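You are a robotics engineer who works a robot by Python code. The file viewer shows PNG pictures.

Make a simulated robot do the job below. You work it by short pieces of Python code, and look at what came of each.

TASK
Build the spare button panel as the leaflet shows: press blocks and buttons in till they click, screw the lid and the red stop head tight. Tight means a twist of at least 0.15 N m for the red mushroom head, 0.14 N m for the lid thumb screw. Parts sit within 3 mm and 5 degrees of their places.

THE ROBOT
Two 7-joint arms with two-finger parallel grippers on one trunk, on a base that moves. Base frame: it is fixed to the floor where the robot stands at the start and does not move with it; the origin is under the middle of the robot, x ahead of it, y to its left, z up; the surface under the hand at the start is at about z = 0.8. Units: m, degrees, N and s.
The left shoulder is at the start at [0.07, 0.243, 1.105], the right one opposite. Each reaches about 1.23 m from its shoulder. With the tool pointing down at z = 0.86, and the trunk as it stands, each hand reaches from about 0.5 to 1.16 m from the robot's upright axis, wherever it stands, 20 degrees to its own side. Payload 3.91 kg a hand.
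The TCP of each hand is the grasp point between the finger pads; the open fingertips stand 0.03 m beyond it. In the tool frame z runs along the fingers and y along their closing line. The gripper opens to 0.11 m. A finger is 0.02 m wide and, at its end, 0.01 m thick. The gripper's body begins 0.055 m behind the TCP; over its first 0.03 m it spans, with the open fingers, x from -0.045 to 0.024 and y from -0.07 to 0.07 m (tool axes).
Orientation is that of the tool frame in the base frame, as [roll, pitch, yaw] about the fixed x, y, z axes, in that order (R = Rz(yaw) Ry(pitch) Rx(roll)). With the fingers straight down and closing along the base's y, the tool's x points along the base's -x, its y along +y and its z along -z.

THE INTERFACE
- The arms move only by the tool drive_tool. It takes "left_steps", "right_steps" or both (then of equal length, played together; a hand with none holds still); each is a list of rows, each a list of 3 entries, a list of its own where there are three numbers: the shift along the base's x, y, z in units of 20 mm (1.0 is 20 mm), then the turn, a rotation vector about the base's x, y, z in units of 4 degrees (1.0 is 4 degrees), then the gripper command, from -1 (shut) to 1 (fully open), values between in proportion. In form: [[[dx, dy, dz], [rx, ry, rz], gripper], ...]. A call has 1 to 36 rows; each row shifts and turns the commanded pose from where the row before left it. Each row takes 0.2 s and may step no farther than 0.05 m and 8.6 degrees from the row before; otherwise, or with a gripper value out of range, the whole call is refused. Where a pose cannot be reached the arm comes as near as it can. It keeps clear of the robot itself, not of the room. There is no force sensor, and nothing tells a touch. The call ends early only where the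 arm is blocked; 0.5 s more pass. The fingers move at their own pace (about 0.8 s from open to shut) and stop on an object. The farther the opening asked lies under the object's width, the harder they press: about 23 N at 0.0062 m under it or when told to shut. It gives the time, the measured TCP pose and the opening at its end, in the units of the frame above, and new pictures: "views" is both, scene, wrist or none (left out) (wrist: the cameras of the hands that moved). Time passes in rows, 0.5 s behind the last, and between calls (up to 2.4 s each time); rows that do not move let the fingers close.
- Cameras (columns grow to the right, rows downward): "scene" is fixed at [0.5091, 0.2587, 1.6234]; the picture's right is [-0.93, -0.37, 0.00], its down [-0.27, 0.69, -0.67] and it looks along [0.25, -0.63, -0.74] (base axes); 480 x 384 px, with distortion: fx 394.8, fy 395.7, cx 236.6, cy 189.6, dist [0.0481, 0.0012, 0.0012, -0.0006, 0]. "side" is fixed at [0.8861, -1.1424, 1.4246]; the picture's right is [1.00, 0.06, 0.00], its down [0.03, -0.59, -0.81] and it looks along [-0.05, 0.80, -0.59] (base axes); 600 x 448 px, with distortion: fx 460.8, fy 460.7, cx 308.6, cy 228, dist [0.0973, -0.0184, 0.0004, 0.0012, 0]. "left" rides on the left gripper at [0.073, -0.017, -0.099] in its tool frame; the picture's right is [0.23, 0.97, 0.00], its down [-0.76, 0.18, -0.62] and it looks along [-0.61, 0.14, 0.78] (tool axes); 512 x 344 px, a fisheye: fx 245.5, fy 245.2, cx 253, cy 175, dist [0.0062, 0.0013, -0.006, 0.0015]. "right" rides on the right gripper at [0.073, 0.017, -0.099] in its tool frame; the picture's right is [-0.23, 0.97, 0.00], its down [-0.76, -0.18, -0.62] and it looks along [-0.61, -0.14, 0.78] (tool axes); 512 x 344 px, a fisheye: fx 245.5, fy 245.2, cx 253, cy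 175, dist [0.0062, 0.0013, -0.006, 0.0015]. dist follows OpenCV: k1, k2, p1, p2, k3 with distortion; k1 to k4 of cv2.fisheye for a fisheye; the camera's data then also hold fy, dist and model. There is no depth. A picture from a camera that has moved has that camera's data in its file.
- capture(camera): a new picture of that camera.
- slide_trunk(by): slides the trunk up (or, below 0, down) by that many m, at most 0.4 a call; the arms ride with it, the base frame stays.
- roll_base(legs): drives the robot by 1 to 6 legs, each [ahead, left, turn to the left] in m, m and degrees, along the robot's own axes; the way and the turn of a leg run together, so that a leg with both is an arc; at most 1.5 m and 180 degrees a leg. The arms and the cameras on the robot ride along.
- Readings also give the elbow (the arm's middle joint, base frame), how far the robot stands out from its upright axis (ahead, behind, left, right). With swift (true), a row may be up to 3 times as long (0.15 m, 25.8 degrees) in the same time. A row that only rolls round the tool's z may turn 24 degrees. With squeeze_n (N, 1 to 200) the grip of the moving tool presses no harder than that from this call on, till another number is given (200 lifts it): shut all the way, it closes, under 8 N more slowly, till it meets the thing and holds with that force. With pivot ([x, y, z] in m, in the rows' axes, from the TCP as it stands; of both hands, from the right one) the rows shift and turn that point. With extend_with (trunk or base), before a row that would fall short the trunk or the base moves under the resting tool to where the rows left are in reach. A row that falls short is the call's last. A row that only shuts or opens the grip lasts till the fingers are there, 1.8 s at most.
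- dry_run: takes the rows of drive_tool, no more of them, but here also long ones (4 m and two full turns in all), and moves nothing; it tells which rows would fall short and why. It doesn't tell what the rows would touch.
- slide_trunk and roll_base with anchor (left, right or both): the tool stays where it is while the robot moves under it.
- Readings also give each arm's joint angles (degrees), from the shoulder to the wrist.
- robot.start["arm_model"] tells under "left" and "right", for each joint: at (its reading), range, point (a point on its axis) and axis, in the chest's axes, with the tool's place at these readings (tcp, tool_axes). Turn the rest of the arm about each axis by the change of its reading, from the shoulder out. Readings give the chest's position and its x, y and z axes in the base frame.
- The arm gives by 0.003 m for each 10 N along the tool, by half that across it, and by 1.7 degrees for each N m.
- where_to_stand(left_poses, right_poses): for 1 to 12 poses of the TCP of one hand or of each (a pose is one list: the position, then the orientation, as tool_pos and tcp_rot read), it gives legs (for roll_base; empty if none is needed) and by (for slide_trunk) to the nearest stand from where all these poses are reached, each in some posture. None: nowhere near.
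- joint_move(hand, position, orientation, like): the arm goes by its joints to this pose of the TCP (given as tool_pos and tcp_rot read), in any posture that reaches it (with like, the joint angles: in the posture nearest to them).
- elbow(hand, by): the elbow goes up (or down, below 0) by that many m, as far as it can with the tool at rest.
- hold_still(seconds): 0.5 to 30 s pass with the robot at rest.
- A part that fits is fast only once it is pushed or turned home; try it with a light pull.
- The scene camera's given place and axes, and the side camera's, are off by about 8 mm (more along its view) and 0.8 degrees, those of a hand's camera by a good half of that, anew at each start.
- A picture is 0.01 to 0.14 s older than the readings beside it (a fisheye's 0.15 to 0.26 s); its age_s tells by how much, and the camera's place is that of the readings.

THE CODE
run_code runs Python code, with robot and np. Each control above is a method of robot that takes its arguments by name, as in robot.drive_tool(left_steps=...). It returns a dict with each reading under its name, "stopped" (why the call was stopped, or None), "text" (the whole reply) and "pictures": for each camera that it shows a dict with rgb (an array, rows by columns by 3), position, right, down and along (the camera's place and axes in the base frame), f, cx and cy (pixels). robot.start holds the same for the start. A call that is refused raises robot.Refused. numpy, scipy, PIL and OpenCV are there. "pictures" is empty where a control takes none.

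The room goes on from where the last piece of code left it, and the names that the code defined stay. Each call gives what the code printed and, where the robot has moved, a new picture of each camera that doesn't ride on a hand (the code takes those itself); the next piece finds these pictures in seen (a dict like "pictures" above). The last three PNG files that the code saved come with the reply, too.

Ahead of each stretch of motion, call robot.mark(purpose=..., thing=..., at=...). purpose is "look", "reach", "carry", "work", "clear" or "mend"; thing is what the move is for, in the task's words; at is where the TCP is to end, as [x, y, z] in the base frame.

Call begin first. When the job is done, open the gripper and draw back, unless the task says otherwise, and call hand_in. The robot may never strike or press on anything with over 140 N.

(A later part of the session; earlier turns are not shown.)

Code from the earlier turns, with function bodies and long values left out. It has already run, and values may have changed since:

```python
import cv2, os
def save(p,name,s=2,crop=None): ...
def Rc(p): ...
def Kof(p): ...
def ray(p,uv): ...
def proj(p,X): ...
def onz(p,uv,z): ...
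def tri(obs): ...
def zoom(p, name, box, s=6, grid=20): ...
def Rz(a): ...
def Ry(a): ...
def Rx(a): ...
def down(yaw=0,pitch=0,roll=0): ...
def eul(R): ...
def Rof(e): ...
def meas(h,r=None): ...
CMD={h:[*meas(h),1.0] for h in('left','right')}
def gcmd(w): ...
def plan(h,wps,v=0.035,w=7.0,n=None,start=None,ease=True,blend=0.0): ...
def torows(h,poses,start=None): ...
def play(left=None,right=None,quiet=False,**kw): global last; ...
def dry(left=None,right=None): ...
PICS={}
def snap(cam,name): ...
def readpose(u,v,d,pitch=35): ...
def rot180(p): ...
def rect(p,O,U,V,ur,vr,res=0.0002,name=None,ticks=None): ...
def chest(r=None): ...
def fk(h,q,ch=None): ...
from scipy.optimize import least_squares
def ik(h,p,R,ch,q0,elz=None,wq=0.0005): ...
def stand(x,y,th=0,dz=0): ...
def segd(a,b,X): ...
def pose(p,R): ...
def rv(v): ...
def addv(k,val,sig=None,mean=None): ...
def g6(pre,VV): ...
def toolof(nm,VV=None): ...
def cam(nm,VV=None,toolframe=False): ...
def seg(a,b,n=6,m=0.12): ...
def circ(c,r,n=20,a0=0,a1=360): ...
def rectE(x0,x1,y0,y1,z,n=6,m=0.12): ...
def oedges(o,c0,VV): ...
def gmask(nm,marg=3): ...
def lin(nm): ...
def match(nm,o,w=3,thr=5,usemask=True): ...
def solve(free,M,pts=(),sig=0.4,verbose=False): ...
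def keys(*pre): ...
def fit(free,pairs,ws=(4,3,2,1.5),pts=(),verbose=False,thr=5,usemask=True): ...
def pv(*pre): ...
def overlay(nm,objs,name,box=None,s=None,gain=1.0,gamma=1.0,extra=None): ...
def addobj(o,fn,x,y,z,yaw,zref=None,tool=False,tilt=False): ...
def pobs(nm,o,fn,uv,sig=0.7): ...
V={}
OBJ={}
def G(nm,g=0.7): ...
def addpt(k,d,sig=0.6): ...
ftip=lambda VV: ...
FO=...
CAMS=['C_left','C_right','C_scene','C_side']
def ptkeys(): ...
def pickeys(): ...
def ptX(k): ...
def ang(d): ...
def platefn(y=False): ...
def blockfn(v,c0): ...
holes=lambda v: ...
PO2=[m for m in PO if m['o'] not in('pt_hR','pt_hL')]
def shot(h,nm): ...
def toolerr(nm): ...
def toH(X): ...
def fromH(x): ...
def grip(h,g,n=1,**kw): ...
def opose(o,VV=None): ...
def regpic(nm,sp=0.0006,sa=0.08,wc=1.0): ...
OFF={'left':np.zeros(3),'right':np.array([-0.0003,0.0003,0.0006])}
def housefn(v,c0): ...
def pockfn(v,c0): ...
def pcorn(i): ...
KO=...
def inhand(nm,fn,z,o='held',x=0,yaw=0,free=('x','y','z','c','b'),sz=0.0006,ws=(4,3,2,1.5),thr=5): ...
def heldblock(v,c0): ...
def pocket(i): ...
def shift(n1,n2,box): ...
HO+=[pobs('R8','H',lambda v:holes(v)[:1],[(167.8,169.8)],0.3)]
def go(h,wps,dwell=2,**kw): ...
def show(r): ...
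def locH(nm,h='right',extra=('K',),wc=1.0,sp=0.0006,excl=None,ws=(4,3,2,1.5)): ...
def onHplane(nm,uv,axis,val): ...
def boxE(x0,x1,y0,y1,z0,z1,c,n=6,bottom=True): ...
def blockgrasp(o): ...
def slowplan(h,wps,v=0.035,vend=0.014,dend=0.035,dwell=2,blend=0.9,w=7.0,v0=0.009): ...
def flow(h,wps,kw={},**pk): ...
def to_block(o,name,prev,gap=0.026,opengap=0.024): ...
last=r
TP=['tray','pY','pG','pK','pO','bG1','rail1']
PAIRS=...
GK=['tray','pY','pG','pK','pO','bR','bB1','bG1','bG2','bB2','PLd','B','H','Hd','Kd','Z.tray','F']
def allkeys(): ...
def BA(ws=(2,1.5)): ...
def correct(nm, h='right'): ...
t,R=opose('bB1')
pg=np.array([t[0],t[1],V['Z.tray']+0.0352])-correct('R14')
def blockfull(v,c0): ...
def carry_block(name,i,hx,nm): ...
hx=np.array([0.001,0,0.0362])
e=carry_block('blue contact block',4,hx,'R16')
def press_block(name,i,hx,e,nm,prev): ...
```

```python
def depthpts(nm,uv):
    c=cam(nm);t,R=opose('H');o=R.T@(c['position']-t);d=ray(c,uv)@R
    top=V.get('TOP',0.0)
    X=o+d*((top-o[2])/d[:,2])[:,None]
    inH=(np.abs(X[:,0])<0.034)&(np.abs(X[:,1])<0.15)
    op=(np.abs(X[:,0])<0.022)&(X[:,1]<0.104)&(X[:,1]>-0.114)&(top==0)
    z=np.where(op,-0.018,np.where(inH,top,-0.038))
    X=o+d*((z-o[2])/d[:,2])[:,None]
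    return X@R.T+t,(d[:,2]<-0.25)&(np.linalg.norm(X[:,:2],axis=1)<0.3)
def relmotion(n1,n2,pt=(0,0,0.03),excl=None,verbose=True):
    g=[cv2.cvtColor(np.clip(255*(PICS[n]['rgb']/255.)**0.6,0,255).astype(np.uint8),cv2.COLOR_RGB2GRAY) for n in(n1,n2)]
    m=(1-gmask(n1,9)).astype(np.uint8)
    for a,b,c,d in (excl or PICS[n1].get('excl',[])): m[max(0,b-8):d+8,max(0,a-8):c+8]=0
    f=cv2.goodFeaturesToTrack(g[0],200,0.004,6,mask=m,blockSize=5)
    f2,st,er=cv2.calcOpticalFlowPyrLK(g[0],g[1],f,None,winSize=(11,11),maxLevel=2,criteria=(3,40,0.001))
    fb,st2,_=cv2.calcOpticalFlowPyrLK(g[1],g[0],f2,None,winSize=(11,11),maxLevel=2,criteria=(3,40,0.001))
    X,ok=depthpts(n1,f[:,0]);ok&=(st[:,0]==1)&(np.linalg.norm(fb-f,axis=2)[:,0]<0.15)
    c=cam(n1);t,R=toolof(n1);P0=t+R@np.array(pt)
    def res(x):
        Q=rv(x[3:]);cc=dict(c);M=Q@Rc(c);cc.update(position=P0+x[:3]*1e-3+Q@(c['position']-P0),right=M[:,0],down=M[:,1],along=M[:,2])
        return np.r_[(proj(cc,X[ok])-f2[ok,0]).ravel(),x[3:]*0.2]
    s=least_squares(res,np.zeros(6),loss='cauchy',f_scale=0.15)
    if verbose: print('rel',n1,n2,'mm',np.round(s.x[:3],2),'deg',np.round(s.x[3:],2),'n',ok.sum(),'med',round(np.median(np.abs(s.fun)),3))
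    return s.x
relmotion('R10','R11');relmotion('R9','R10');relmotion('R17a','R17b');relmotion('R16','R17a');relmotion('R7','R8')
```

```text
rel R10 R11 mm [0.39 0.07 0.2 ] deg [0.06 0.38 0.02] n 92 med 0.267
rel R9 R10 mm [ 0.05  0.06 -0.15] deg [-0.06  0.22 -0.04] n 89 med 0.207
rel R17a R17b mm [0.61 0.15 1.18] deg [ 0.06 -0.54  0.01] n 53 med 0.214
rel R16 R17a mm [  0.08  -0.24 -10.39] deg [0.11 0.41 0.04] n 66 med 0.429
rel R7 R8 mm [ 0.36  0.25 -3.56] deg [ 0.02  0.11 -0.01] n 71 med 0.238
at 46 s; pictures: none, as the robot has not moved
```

```python
p1=CMD['right'][0]+[0,0,0.002]
go('right',[(p1,None,None)],n=1)
t,R=locH('R17c',wc=0);relmotion('R17b','R17c');print(toH(t+R@hx)-toH(pocket(4)),shift('R17b','R17c',(238,135,258,184)))
```

```text
t 46.7 stopped None
  right [ 0.7066 -0.3991  0.847 ] gap 0.0128 err mm [ 0.9 -0.2  2.2] deg [ 0.2 -0.  -0. ] q [  98.   50. -107.  131.  -94.   78.  -94.] elb [0.5733, -0.8733, 1.1473]
R17c tool [ 0.7053 -0.3987  0.8447] minus cmd mm [-0.3  0.2 -0.1] deg [ 0.09 -0.03 -0.19] | reading-cam [ 1.3 -0.4  2.3]
rel R17b R17c mm [-0.22 -0.57  0.79] deg [ 0.02  0.42 -0.1 ] n 71 med 0.225
[ 0.0002 -0.0002 -0.0048] (0.9927, array([-0.0615,  0.0401], dtype=float32))
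at 47 s; pictures: scene, side
```

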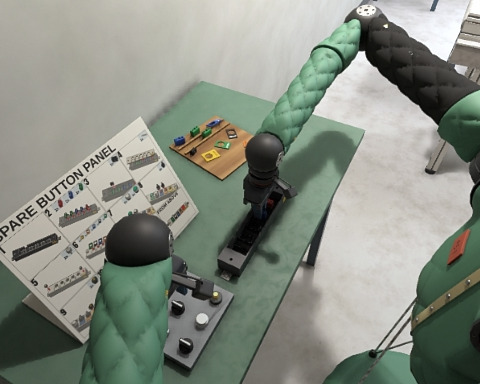

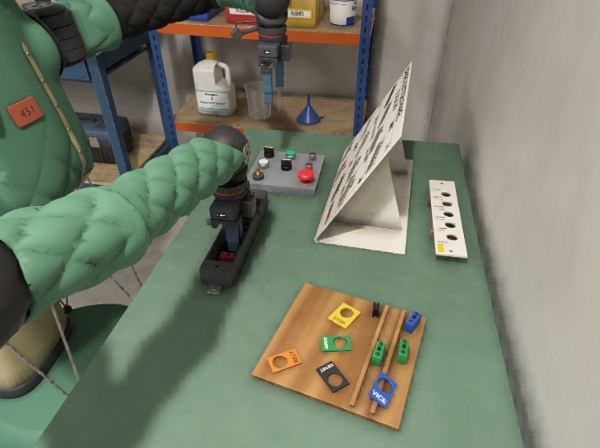

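```python
p1=CMD['right'][0].copy()
robot.mark(purpose='mend',thing='blue contact block',at=[p1[0],p1[1],0.843])
go('right',[(np.r_[p1[:2],0.8525],None,None)],n=2)
t,R=locH('R17d',wc=0);relmotion('R17c','R17d');print(toH(t+R@hx)-toH(pocket(4)),shift('R17c','R17d',(238,135,258,184)))
```

```text
t 47.6 stopped None
  right [ 0.7076 -0.3988  0.8538] gap 0.0128 err mm [1.9 0.1 1.3] deg [ 0.2 -0.  -0. ] q [  99.   50. -108.  131.  -93.   78.  -94.] elb [0.575, -0.8752, 1.1505]
R17d tool [ 0.7058 -0.3986  0.8529] minus cmd mm [0.1 0.3 0.4] deg [-0.01 -0.03 -0.12] | reading-cam [ 1.8 -0.2  0.9]
rel R17c R17d mm [ 0.83 -0.29  7.95] deg [-0.2  -0.79  0.03] n 76 med 0.401
[ 0.0006 -0.0001  0.0034] (0.936, array([ 0.0999, -0.5975], dtype=float32))
at 48 s; pictures: scene, side
```

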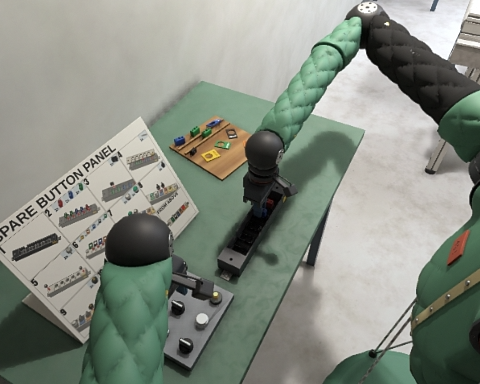

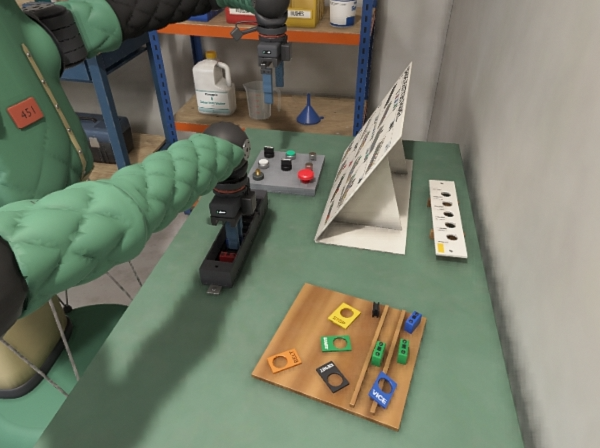

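```python
p1=CMD['right'][0].copy()+[-0.0002,-0.0001,0]
robot.mark(purpose='work',thing='blue contact block',at=[p1[0],p1[1],0.843])
prev='R17d'
for j,(z,n) in enumerate([(0.8405,3),(0.8370,1),(0.8335,1),(0.8300,1)]):
    go('right',[(np.r_[p1[:2],z],None,None)],n=n,ease=False,quiet=True)
    nm='R18_%d'%j;t,R=locH(nm,wc=0);relmotion(prev,nm);print('   ',toH(t+R@hx)-toH(pocket(4)),shift(prev,nm,(238,135,258,184)),last['right_finger_gap']);prev=nm
overlay(nm,['H','K'],'a.png',(130,50,500,230),3.5,gain=2)
```

```text
R18_0 tool [ 0.7049 -0.3982  0.8429] minus cmd mm [-0.6  0.8  2.4] deg [-0.07 -0.03 -0.11] | reading-cam [ 0.3 -0.5 -0.7]
rel R17d R18_0 mm [-0.85  0.37 -9.64] deg [ 0.38 -0.12  0.21] n 57 med 0.515
    [-0.0003  0.0002 -0.0065] (0.9172, array([0.1634, 0.4581], dtype=float32)) 0.0128
R18_1 tool [ 0.7049 -0.3983  0.843 ] minus cmd mm [-0.6  0.7  6. ] deg [-0.05 -0.07 -0.14] | reading-cam [ 0.3 -0.4 -0.8]
rel R18_0 R18_1 mm [ 0.   -0.01  0.04] deg [ 0.01 -0.01 -0.01] n 173 med 0.105
    [-0.0003  0.0001 -0.0065] (0.9884, array([ 0.07  , -0.0663], dtype=float32)) 0.0128
R18_2 tool [ 0.7049 -0.3983  0.8429] minus cmd mm [-0.6  0.7  9.4] deg [-0.05 -0.08 -0.12] | reading-cam [ 0.3 -0.4 -0.7]
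rel R18_1 R18_2 mm [ 0.02 -0.   -0.01] deg [ 0.01 -0.02  0.  ] n 181 med 0.048
    [-0.0003  0.0001 -0.0065] (0.9966, array([-0.0415, -0.0562], dtype=float32)) 0.0128
R18_3 tool [ 0.7049 -0.3983  0.8429] minus cmd mm [-0.5  0.7 12.9] deg [-0.06 -0.09 -0.11] | reading-cam [ 0.3 -0.4 -0.7]
rel R18_2 R18_3 mm [-0.07  0.01 -0.09] deg [ 0.03  0.22 -0.01] n 150 med 0.146
    [-0.0002  0.0002 -0.0066] (0.9974, array([0.0258, 0.0206], dtype=float32)) 0.0128
at 51 s; pictures: scene, side, a.png
```

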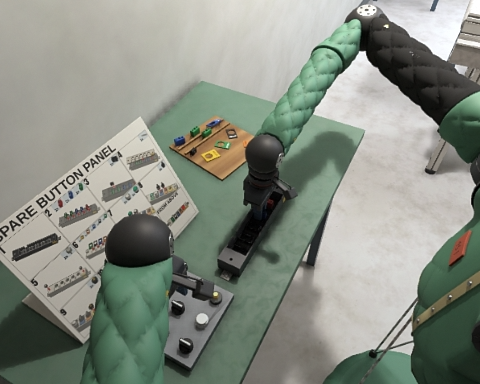

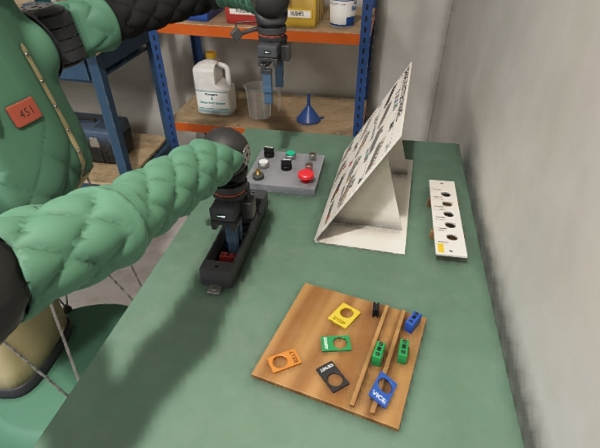

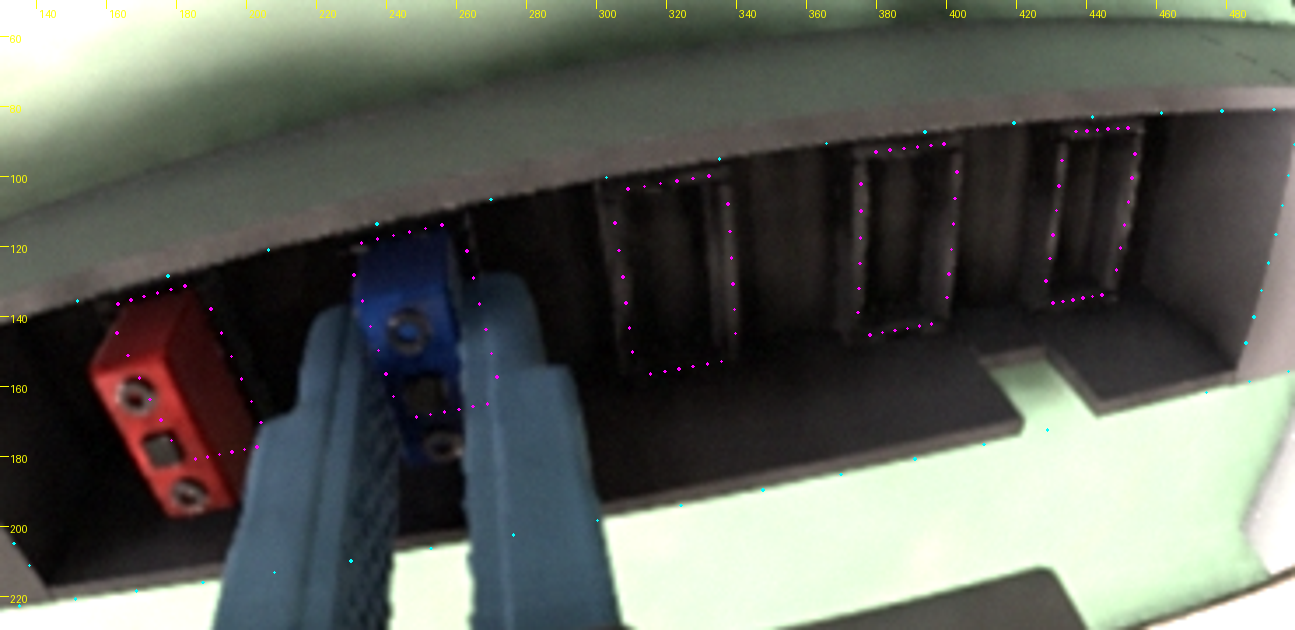

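```python
prev='R18_3'
for j,(z,n) in enumerate([(0.8415,6),(0.8435,2)]):
    go('right',[(np.r_[p1[:2],z],None,None)],n=n,quiet=True)
    nm='R19_%d'%j;t,R=locH(nm,wc=0);relmotion(prev,nm);print('   ',toH(t+R@hx)-toH(pocket(4)),shift(prev,nm,(238,135,258,184)),last['right_finger_gap']);prev=nm
```

```text
R19_0 tool [ 0.7054 -0.3985  0.843 ] minus cmd mm [-0.   0.5  1.5] deg [-0.07  0.02 -0.14] | reading-cam [ 0.3 -0.3 -0.8]
rel R18_3 R19_0 mm [ 0.39 -0.14  0.07] deg [-0.1   0.12 -0.06] n 71 med 0.25
    [ 0.0002  0.     -0.0065] (0.9949, array([0.0975, 0.0312], dtype=float32)) 0.0128
R19_1 tool [ 0.7054 -0.3988  0.8433] minus cmd mm [-0.1  0.3 -0.2] deg [ 0.1  -0.01 -0.16] | reading-cam [ 0.3 -0.4 -0.7]
rel R19_0 R19_1 mm [-0.11 -0.17  0.22] deg [0.19 0.15 0.01] n 105 med 0.194
    [ 0.0002 -0.0002 -0.0062] (0.9925, array([-0.0943,  0.1287], dtype=float32)) 0.0128
at 53 s; pictures: scene, side
```

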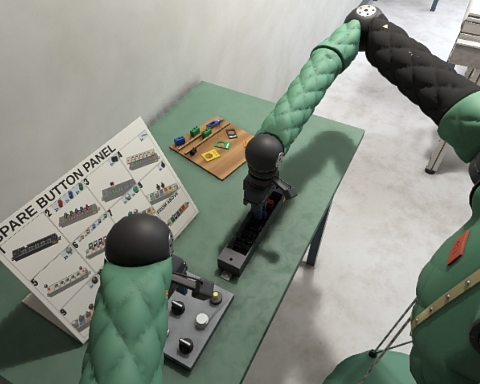

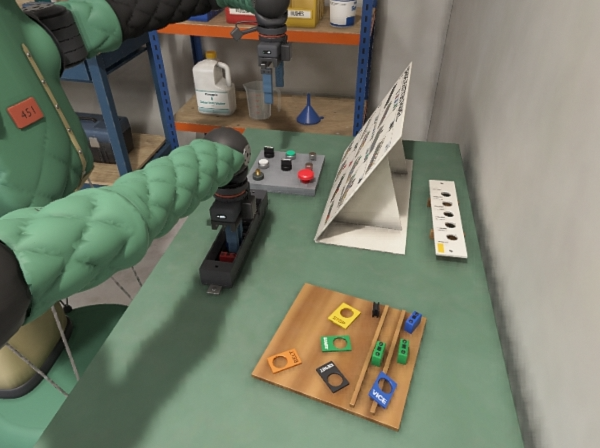

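```python
go('right',[(np.r_[p1[:2],0.845],None,None)],n=2,quiet=True)
nm='R19_2';t,R=locH(nm,wc=0);relmotion(prev,nm);print('   ',toH(t+R@hx)-toH(pocket(4)),shift(prev,nm,(238,135,258,184)),last['right_finger_gap']);prev=nm
```

```text
R19_2 tool [ 0.7053 -0.3989  0.8454] minus cmd mm [-0.2  0.2  0.4] deg [ 0.16 -0.07 -0.19] | reading-cam [-0.1  0.3  0.2]
rel R19_1 R19_2 mm [ 0.13 -0.05  2.04] deg [-0.06 -0.22 -0.04] n 82 med 0.19
    [ 0.0002 -0.0002 -0.0041] (0.9902, array([-0.008 ,  0.0564], dtype=float32)) 0.0128
at 54 s; pictures: scene, side
```

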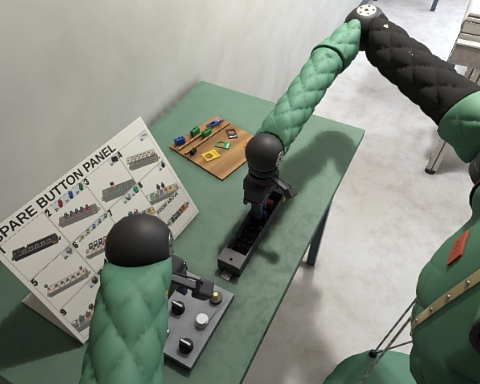

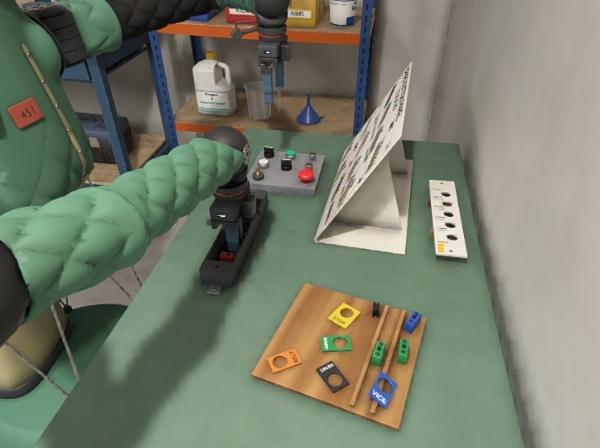

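```python
def avg(names): return np.mean([PICS[n]['rgb'].astype(float) for n in names],0)
A=avg(['R18_0','R18_1','R18_2','R18_3'])
zoom(np.clip(255*(A/255.*3.5)**0.8,0,255),'a.png',(200,95,350,215),9,10)
zoom(np.clip(255*(A/255.*3.0)**0.8,0,255),'b.png',(360,70,500,180),9,10)
zoom(np.clip(255*(A/255.*3.5)**0.8,0,255),'c.png',(110,110,240,240),8,10)
```

```text
at 54 s; pictures: a.png, b.png, c.png
```

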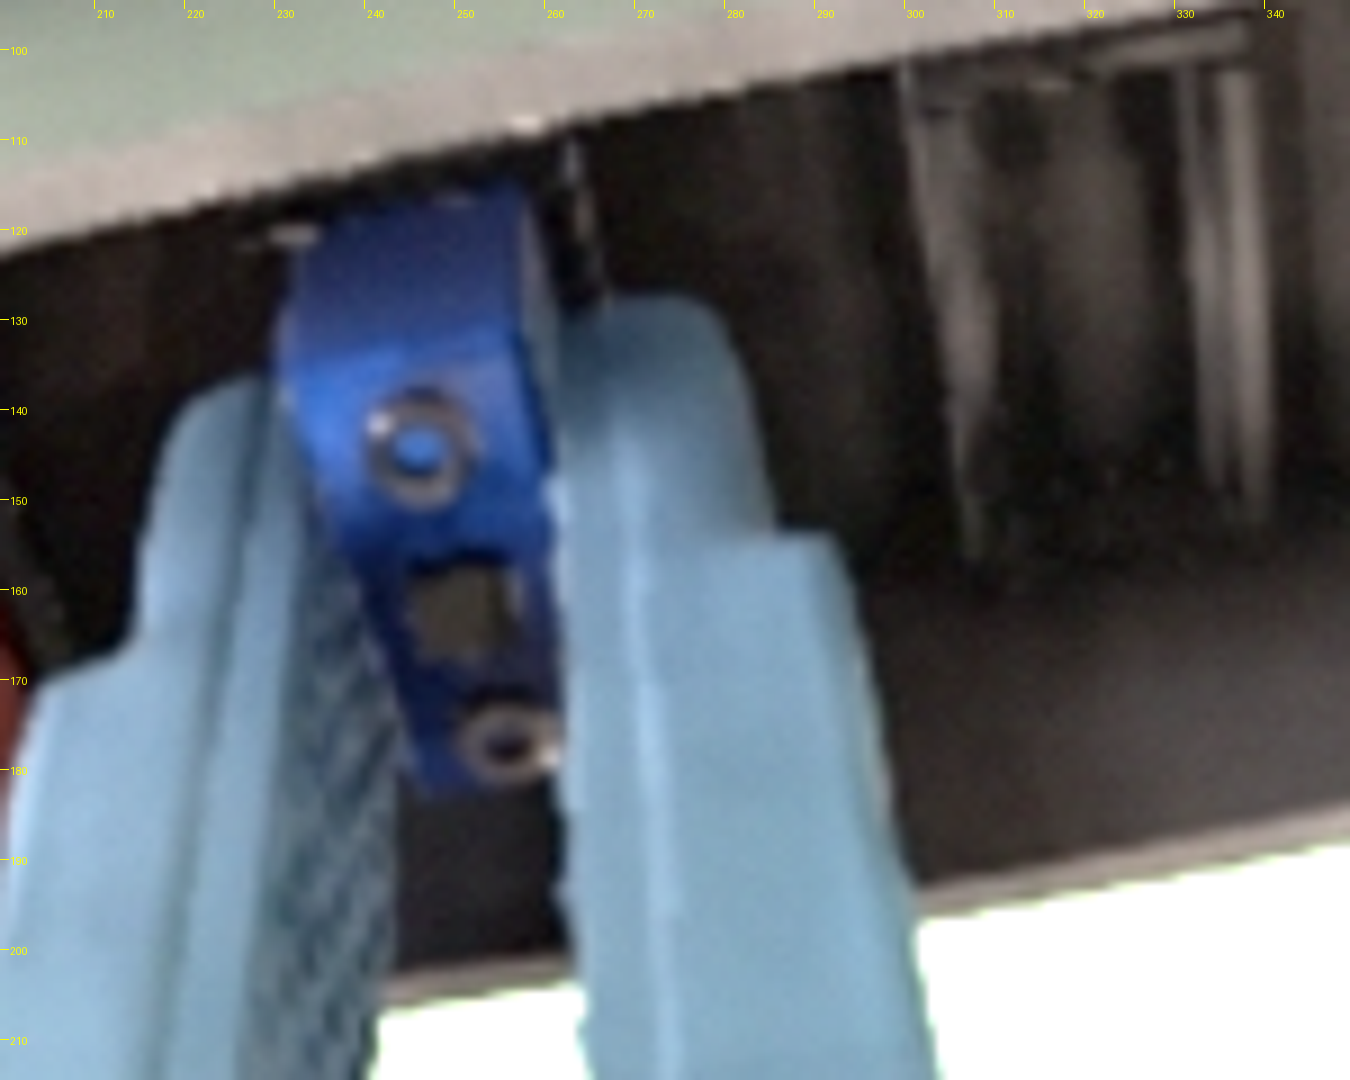

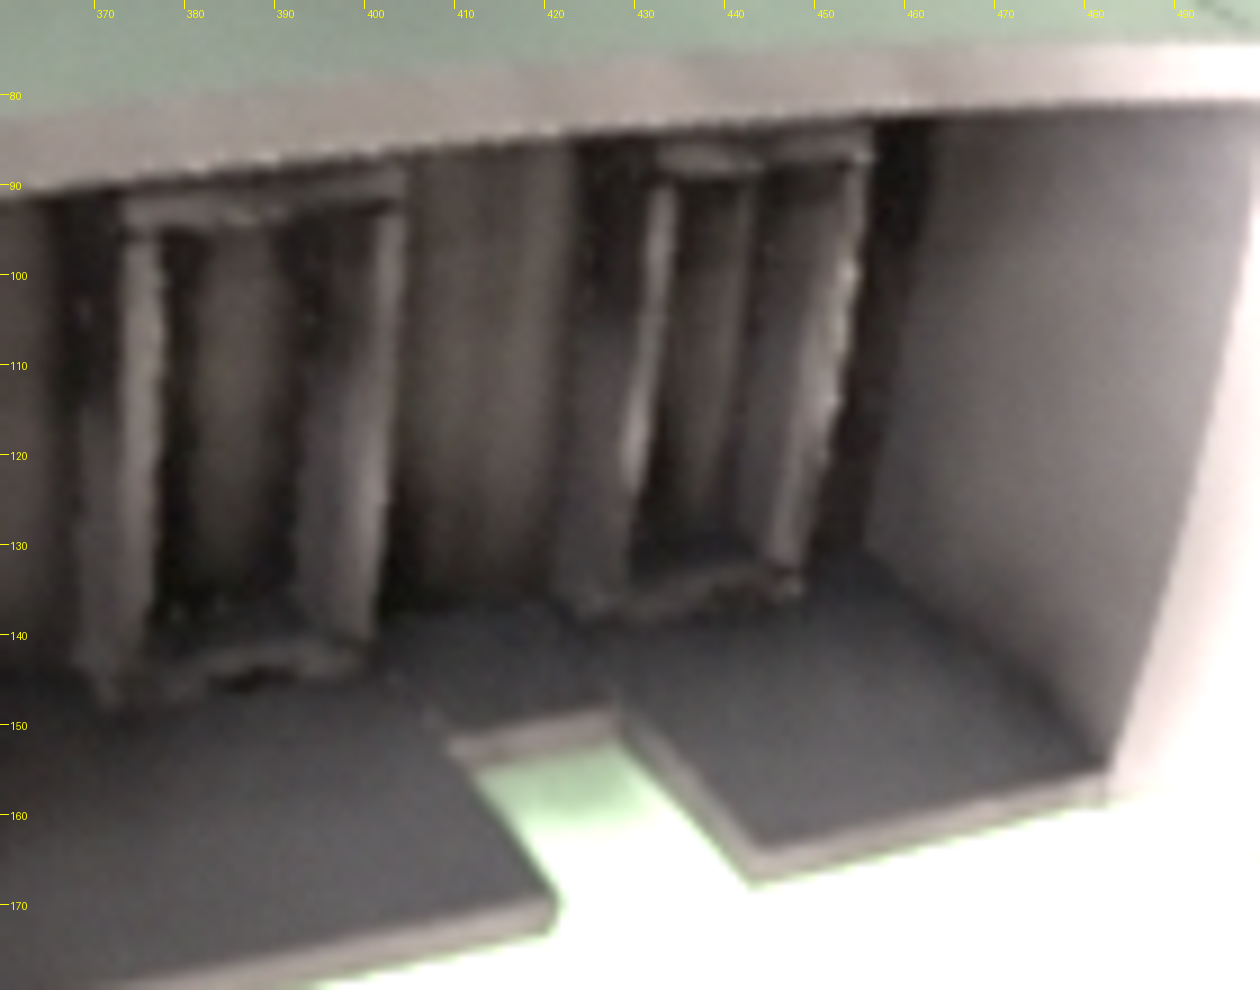

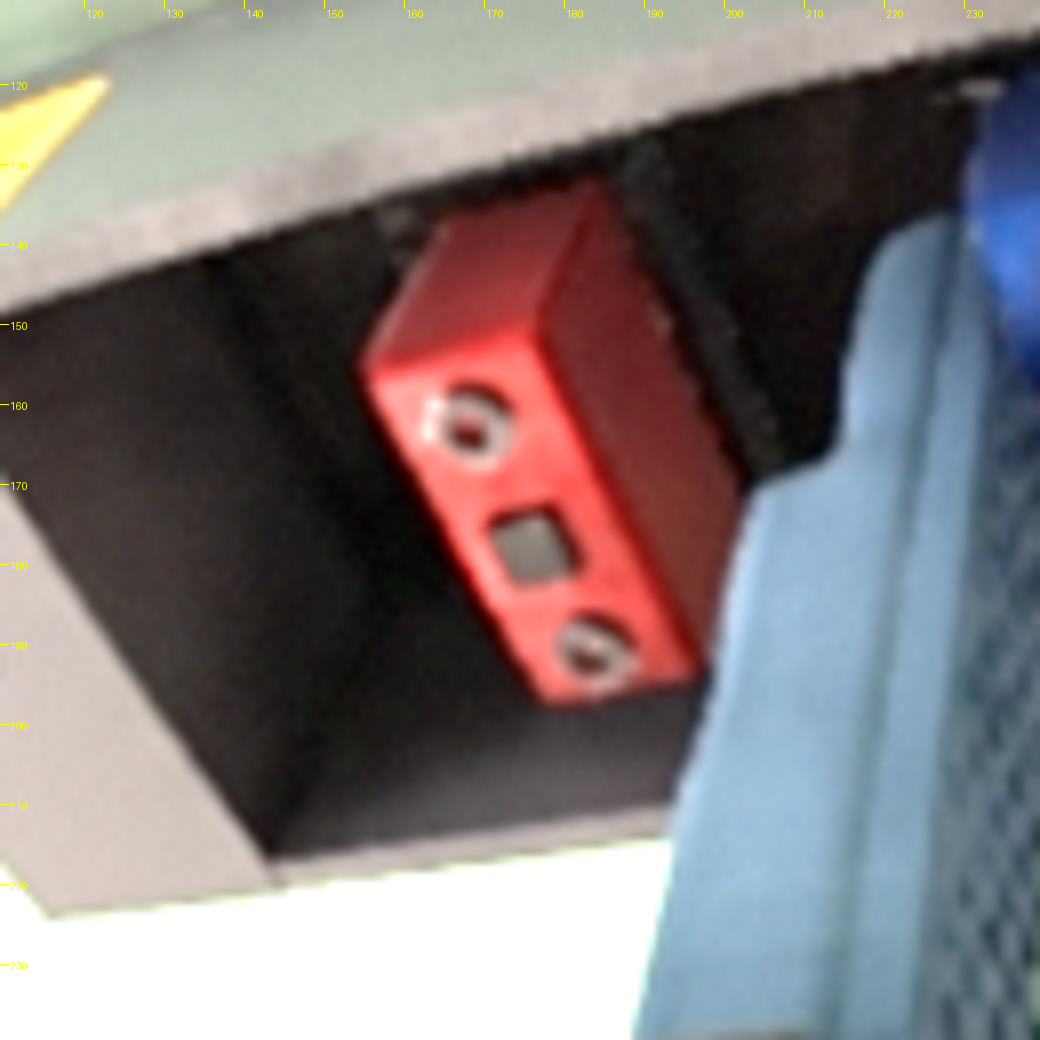

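```python
n='R18_1'
print('end wall top',onHplane(n,[(499.5,81),(482.3,154.8)],2,0))
print('floor left end',onHplane(n,[(463.3,85),(460,105),(455.9,129.5)],1,V['Hd.li']))
print('floor right end',onHplane(n,[(137,144),(153,172)],1,-V['Hd.li0']),onHplane(n,[(142.7,216.7),(111,170)],2,0))
print('floor far wall',onHplane(n,[(410,136.5),(420,135.5),(455.9,130.3)],0,V['Hd.wi']))
print('notch top inner',onHplane(n,[(421.5,168.5),(443.5,163.8)],2,0),'outer',onHplane(n,[(420.7,173.3),(442.8,168.3)],2,0))
print('notch bottom',onHplane(n,[(409,151.5),(427.5,147.7)],0,V['Hd.wi']),onHplane(n,[(412,155.3),(427.5,151.7)],0,V['Hd.w']))
addobj('s5',lambda v,c0:boxE(-v['B.l'],v['B.l'],-v['B.w'],v['B.w'],0,v['B.h'],c0,8,bottom=False)[:4],V['Kd.x'],V['Kd.y5'],-0.0343,0);OBJ['s5']['parent']='H'
fit(keys('s5'),[(k,'s5') for k in('R16','R18_1','R17d','sc2')],ws=(3,2,1.5));pv('s5')
overlay(n,['s5'],'a.png',gain=2)
```

```text
end wall top [[-0.0256  0.1062  0.    ]
 [ 0.0253  0.1067  0.    ]]
floor left end [[-0.0093  0.1077 -0.0334]
 [ 0.0061  0.1077 -0.0339]
 [ 0.026   0.1077 -0.0334]]
floor right end [[-0.0082 -0.1177 -0.0355]
 [ 0.0167 -0.1177 -0.036 ]] [[ 0.025  -0.1173  0.    ]
 [-0.0133 -0.1169  0.    ]]
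floor far wall [[ 0.0258  0.0643 -0.034 ]
 [ 0.0258  0.0725 -0.0332]
 [ 0.0258  0.1067 -0.0322]]
notch top inner [[0.0252 0.0535 0.    ]
 [0.0253 0.0704 0.    ]] outer [[0.0288 0.0537 0.    ]
 [0.0288 0.0709 0.    ]]
notch bottom [[ 0.0258  0.0546 -0.0182]
 [ 0.0258  0.0696 -0.0185]] [[ 0.0295  0.0576 -0.0183]
 [ 0.0295  0.0707 -0.0189]]
s5 x=8.22(0.35) y=-87.68(0.41) c=1.07(0.40) z=-34.94(0.69)
at 54 s; pictures: a.png
```

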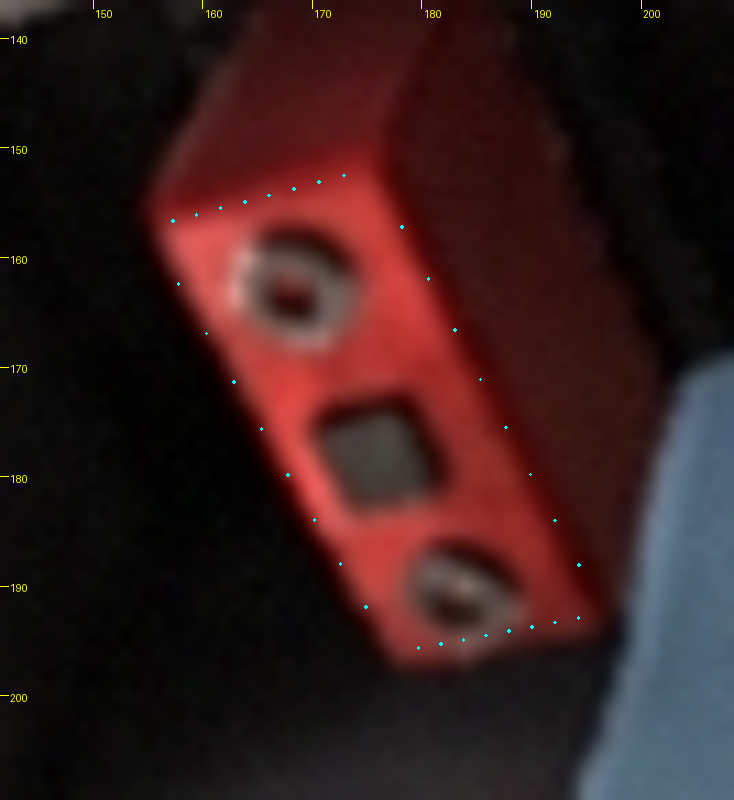

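```python
for z in(-0.0124,-0.0104,-0.0084):
    b=onHplane(n,[(246.1,144.2),(255.8,176.7)],2,z);r_=onHplane(n,[(168.2,162.7),(183.8,190.7)],2,z)
    print(z,'blue',b.mean(0)*1e3,(b[1]-b[0])*1e3,'red',r_.mean(0)*1e3,(r_[1]-r_[0])*1e3)
c=cam('R15');X=onz(c,[(247,143),(255.7,175)],V['Z.tray']+V['B.h']);print('on tray',X.mean(0),opose('bB1')[0],np.linalg.norm(X[1]-X[0]))
pv('Kd')
zoom(np.clip(255*(PICS['sc2']['rgb']/255.*2)**0.8,0,255),'a.png',(240,175,295,230),16,10)
zoom(np.clip(255*(PICS['R16']['rgb']/255.*3)**0.8,0,255),'b.png',(140,100,280,200),9,10)
```

```text
-0.0124 blue [  8.0713 -42.4346 -12.4   ] [22.0094 -0.0374 -0.    ] red [  8.9562 -87.9447 -12.4   ] [21.8135  0.3944  0.    ]
-0.0104 blue [  6.7002 -42.067  -10.4   ] [21.6005 -0.0367  0.    ] red [  7.5686 -86.7316 -10.4   ] [21.4082  0.3871  0.    ]
-0.0084 blue [  5.3291 -41.6995  -8.4   ] [21.1915 -0.036  -0.    ] red [  6.181  -85.5184  -8.4   ] [21.0029  0.3798  0.    ]
on tray [ 0.8356 -0.6219  0.8314] [ 0.8361 -0.6209  0.8094] 0.02137279400625922
Kd y1=84.45(0.37) y2=42.69(0.30) y3=0.70(0.23) y4=-41.79(0.19) y5=-85.67(0.20) x=6.14(0.23) l=17.77(0.06) w=9.30(0.04) z=-27.83(0.34)
at 54 s; pictures: a.png, b.png
```

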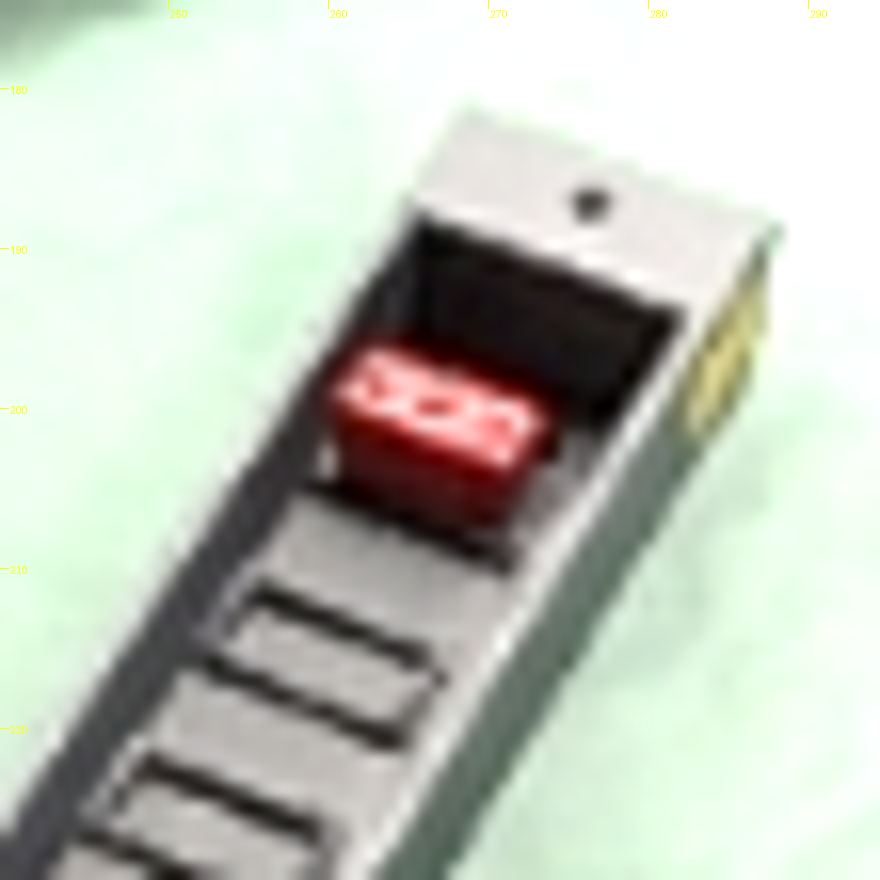

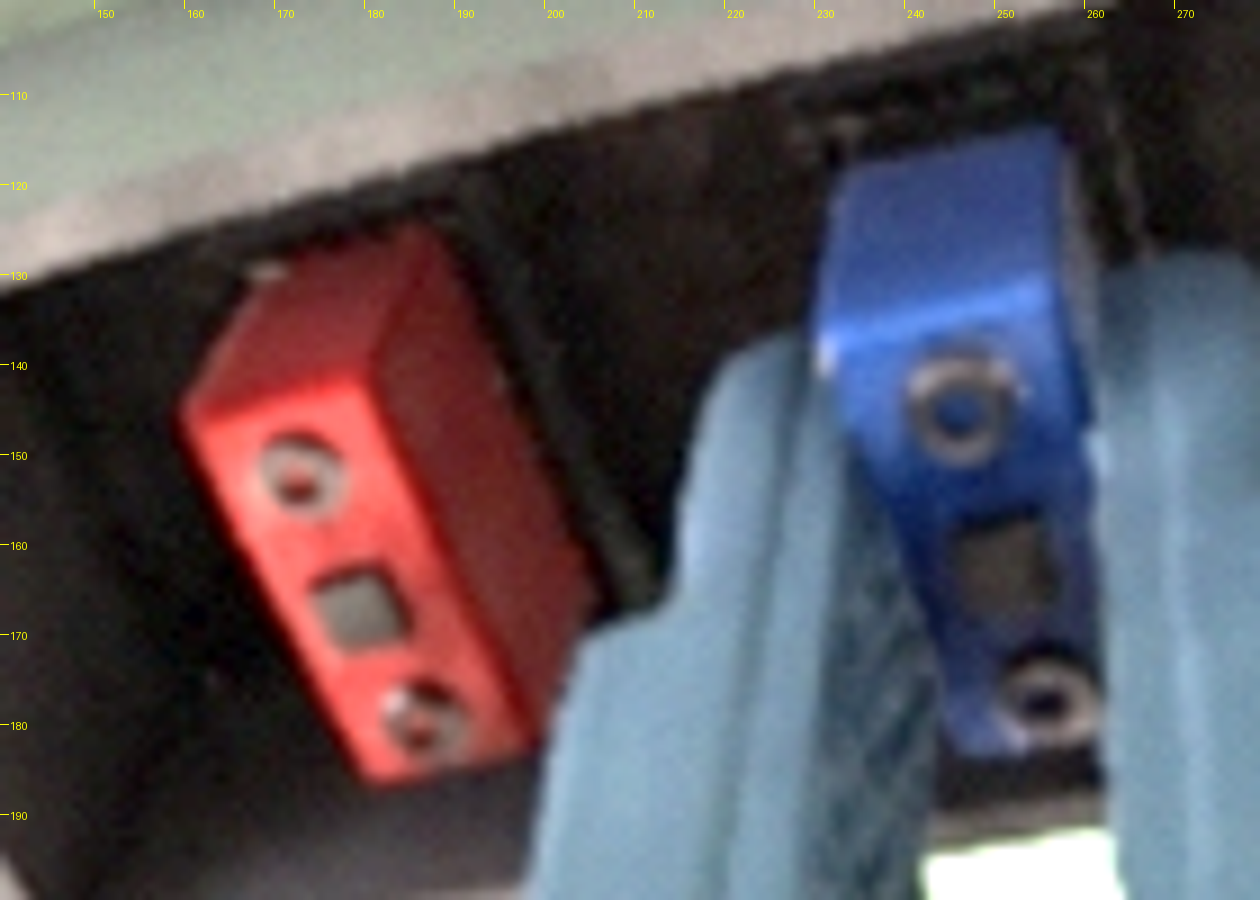

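```python
robot.mark(purpose='mend',thing='blue contact block',at=[p1[0],p1[1],0.848])
go('right',[(np.r_[p1[:2],0.8415],None,None)],n=1,dwell=1,quiet=True)
grip('right',gcmd(0.019),quiet=True)
go('right',[(np.r_[p1[:2],0.8478],None,None)],n=2,dwell=1,quiet=True)
grip('right',-1,n=2,quiet=True)
t0,R=locH('R20',wc=0);print(last['right_finger_gap'])
robot.mark(purpose='work',thing='blue contact block',at=[p1[0],p1[1],0.845])
prev='R20'
for j,(z,n) in enumerate([(0.8425,2),(0.8375,2)]):
    go('right',[(np.r_[p1[:2],z],None,None)],n=n,ease=False,quiet=True)
    nm='R21_%d'%j;t,R=locH(nm,wc=0);relmotion(prev,nm);print('   ',shift(prev,nm,(238,131,258,180)),last['right_finger_gap']);prev=nm
zoom(np.clip(255*(PICS[nm]['rgb']/255.*3)**0.8,0,255),'b.png',(140,100,280,200),9,10)
```

```text
R20 tool [ 0.7056 -0.3987  0.8481] minus cmd mm [0.1 0.4 0.3] deg [ 0.05 -0.01 -0.15] | reading-cam [ 0.5 -0.5 -0.2]
0.013
R21_0 tool [ 0.7056 -0.3983  0.8469] minus cmd mm [0.1 0.7 4.4] deg [ 0.12 -0.01 -0.15] | reading-cam [0.2 0.3 0.3]
rel R20 R21_0 mm [ 0.08  0.38 -1.1 ] deg [ 0.07 -0.14 -0.  ] n 118 med 0.185
    (0.9736, array([-0.16  ,  0.2383], dtype=float32)) 0.013
R21_1 tool [ 0.7055 -0.3982  0.8468] minus cmd mm [0.  0.8 9.3] deg [ 0.01 -0.23 -0.17] | reading-cam [0.3 0.3 0.3]
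rel R21_0 R21_1 mm [ 0.03  0.08 -0.18] deg [-0.13 -0.18 -0.02] n 128 med 0.212
    (0.976, array([0.1153, 0.4394], dtype=float32)) 0.013
at 59 s; pictures: scene, side, b.png
```

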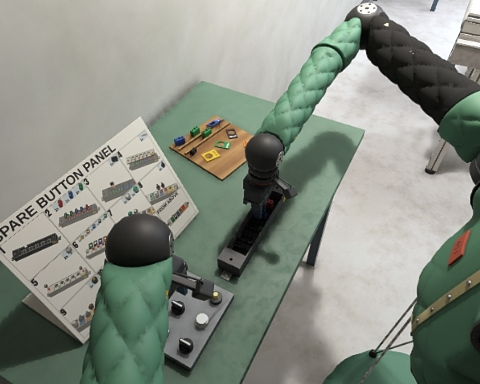

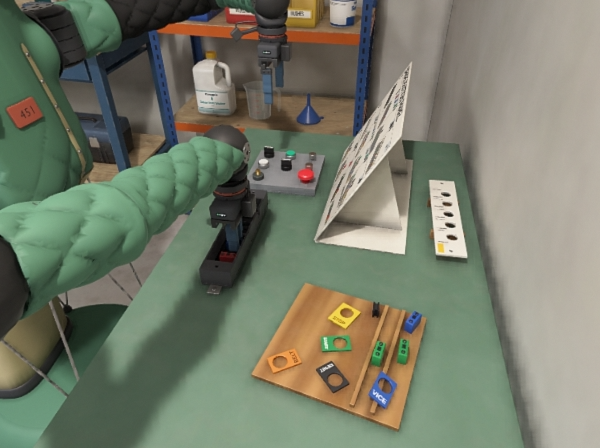

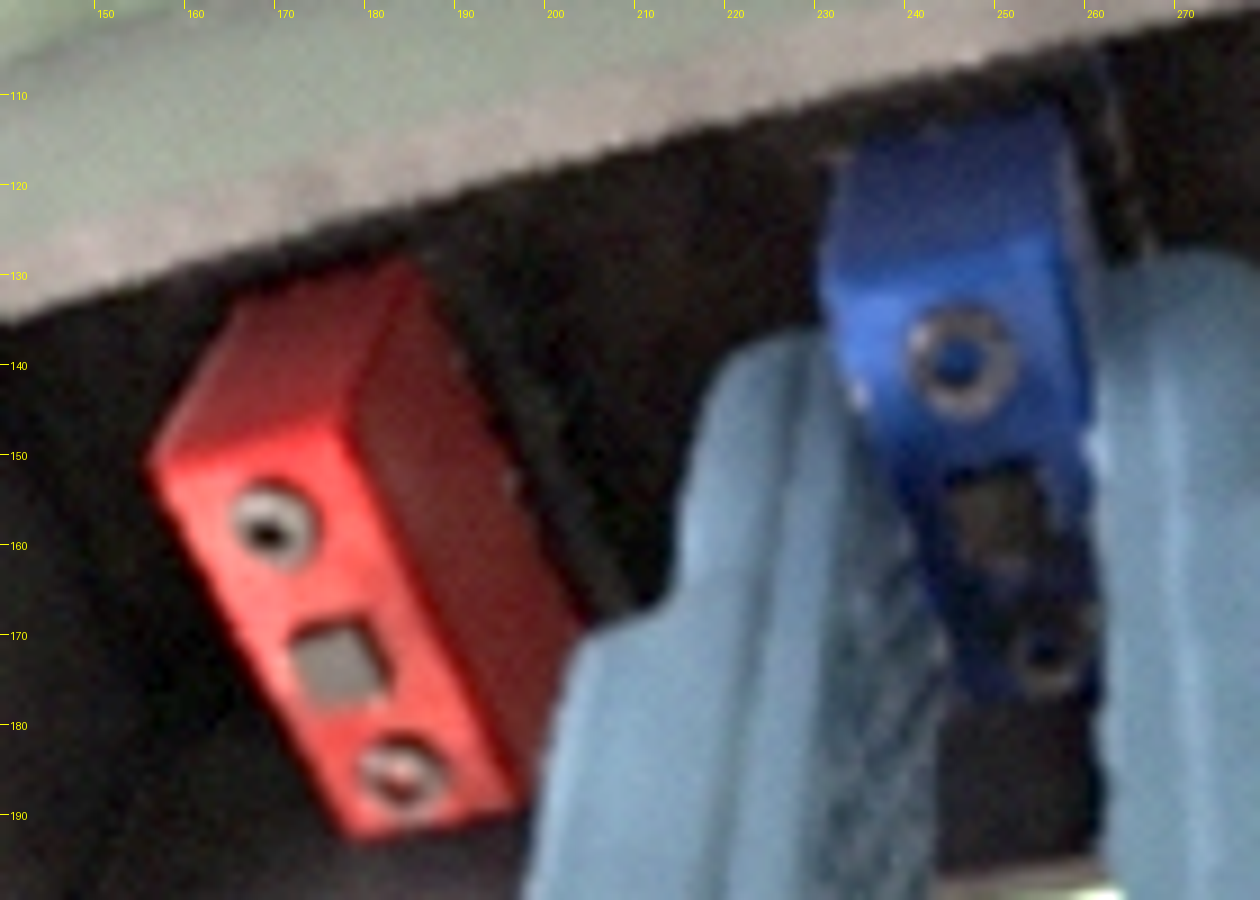

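```python
def rings(nm,uvs,x=None):
    # height of a seated block's terminal rings, given its centre on the pocket line
    c=cam(nm);t,R=opose('H');o=R.T@(c['position']-t);d=ray(c,uvs)@R
    z=np.linspace(-0.02,0,201);X=[(o+d*((k-o[2])/d[:,2])[:,None]).mean(0) for k in z]
    return min(X,key=lambda q:abs(q[0]-V['Kd.x']))*1e3
print(rings('R21_1',[(246.3,139.5),(255.3,171.7)]),rings('R21_1',[(169.9,158),(184.3,185.7)]))
go('right',[(np.r_[p1[:2],0.8482],None,None)],n=6,quiet=True)
nm='R22';t,R=locH(nm,wc=0);relmotion(prev,nm);print('   ',shift(prev,nm,(238,131,258,180)))
```

```text
[  6.1208 -41.7672  -9.4   ] [  6.1221 -85.3945  -8.3   ]
R22 tool [ 0.7056 -0.3984  0.8468] minus cmd mm [ 0.1  0.6 -1.4] deg [ 0.12 -0.2  -0.14] | reading-cam [0.2 0.4 0.3]
rel R21_1 R22 mm [-0.01  0.02 -0.04] deg [ 0.03  0.17 -0.04] n 135 med 0.161
    (0.9625, array([-0.1624, -0.1087], dtype=float32))
at 61 s; pictures: scene, side
```

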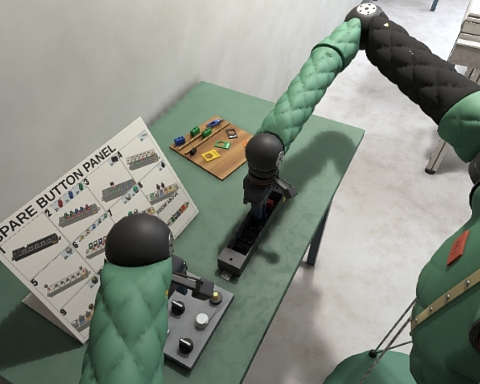

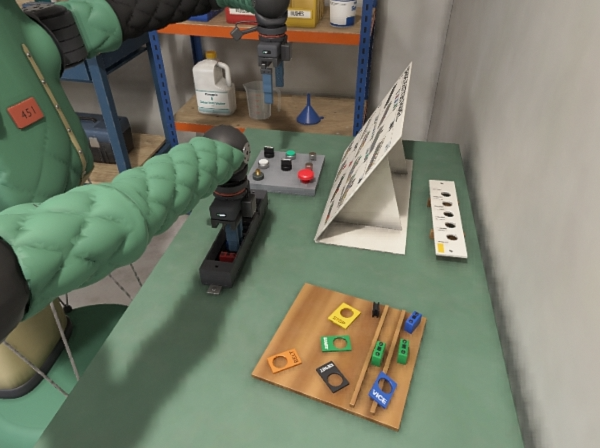

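```python
p,R,_=CMD['right']
robot.mark(purpose='clear',thing='blue contact block',at=[p[0],p[1],0.87])
grip('right',gcmd(0.024),quiet=True)
pr=pocket(5)+[0,0,0];pr[2]=0.8475;pr[:2]-=[0,0.0]
robot.mark(purpose='mend',thing='red contact block',at=list(map(float,pr)))
flow('right',[(np.r_[p[:2],0.875],None,None),(np.r_[pr[:2],0.875],None,None),(pr,None,None)],v=0.016,vend=0.01,dend=0.02,blend=0.5)
t,R=locH('R23');print(toH(t)-toH(pocket(5)))
zoom(np.clip(255*(PICS['R23']['rgb']/255.*3)**0.8,0,255),'b.png',(210,90,370,200),8,10)
```

```text
t 63.3 stopped None
  right [ 0.6992 -0.4418  0.8475] gap 0.0241 err mm [-0.2  0.2  0. ] deg [ 0.3 -0.  -0.1] q [  98.   56. -108.  132.  -94.   78.  -98.] elb [0.5389, -0.9096, 1.1432]
R23 tool [ 0.6983 -0.4433  0.848 ] minus cmd mm [-1.2 -1.3  0.5] deg [ 0.22 -0.07 -0.11] | reading-cam [ 0.9  1.5 -0.5]
[-0.001  -0.0014  0.0347]
at 63 s; pictures: scene, side, b.png
```

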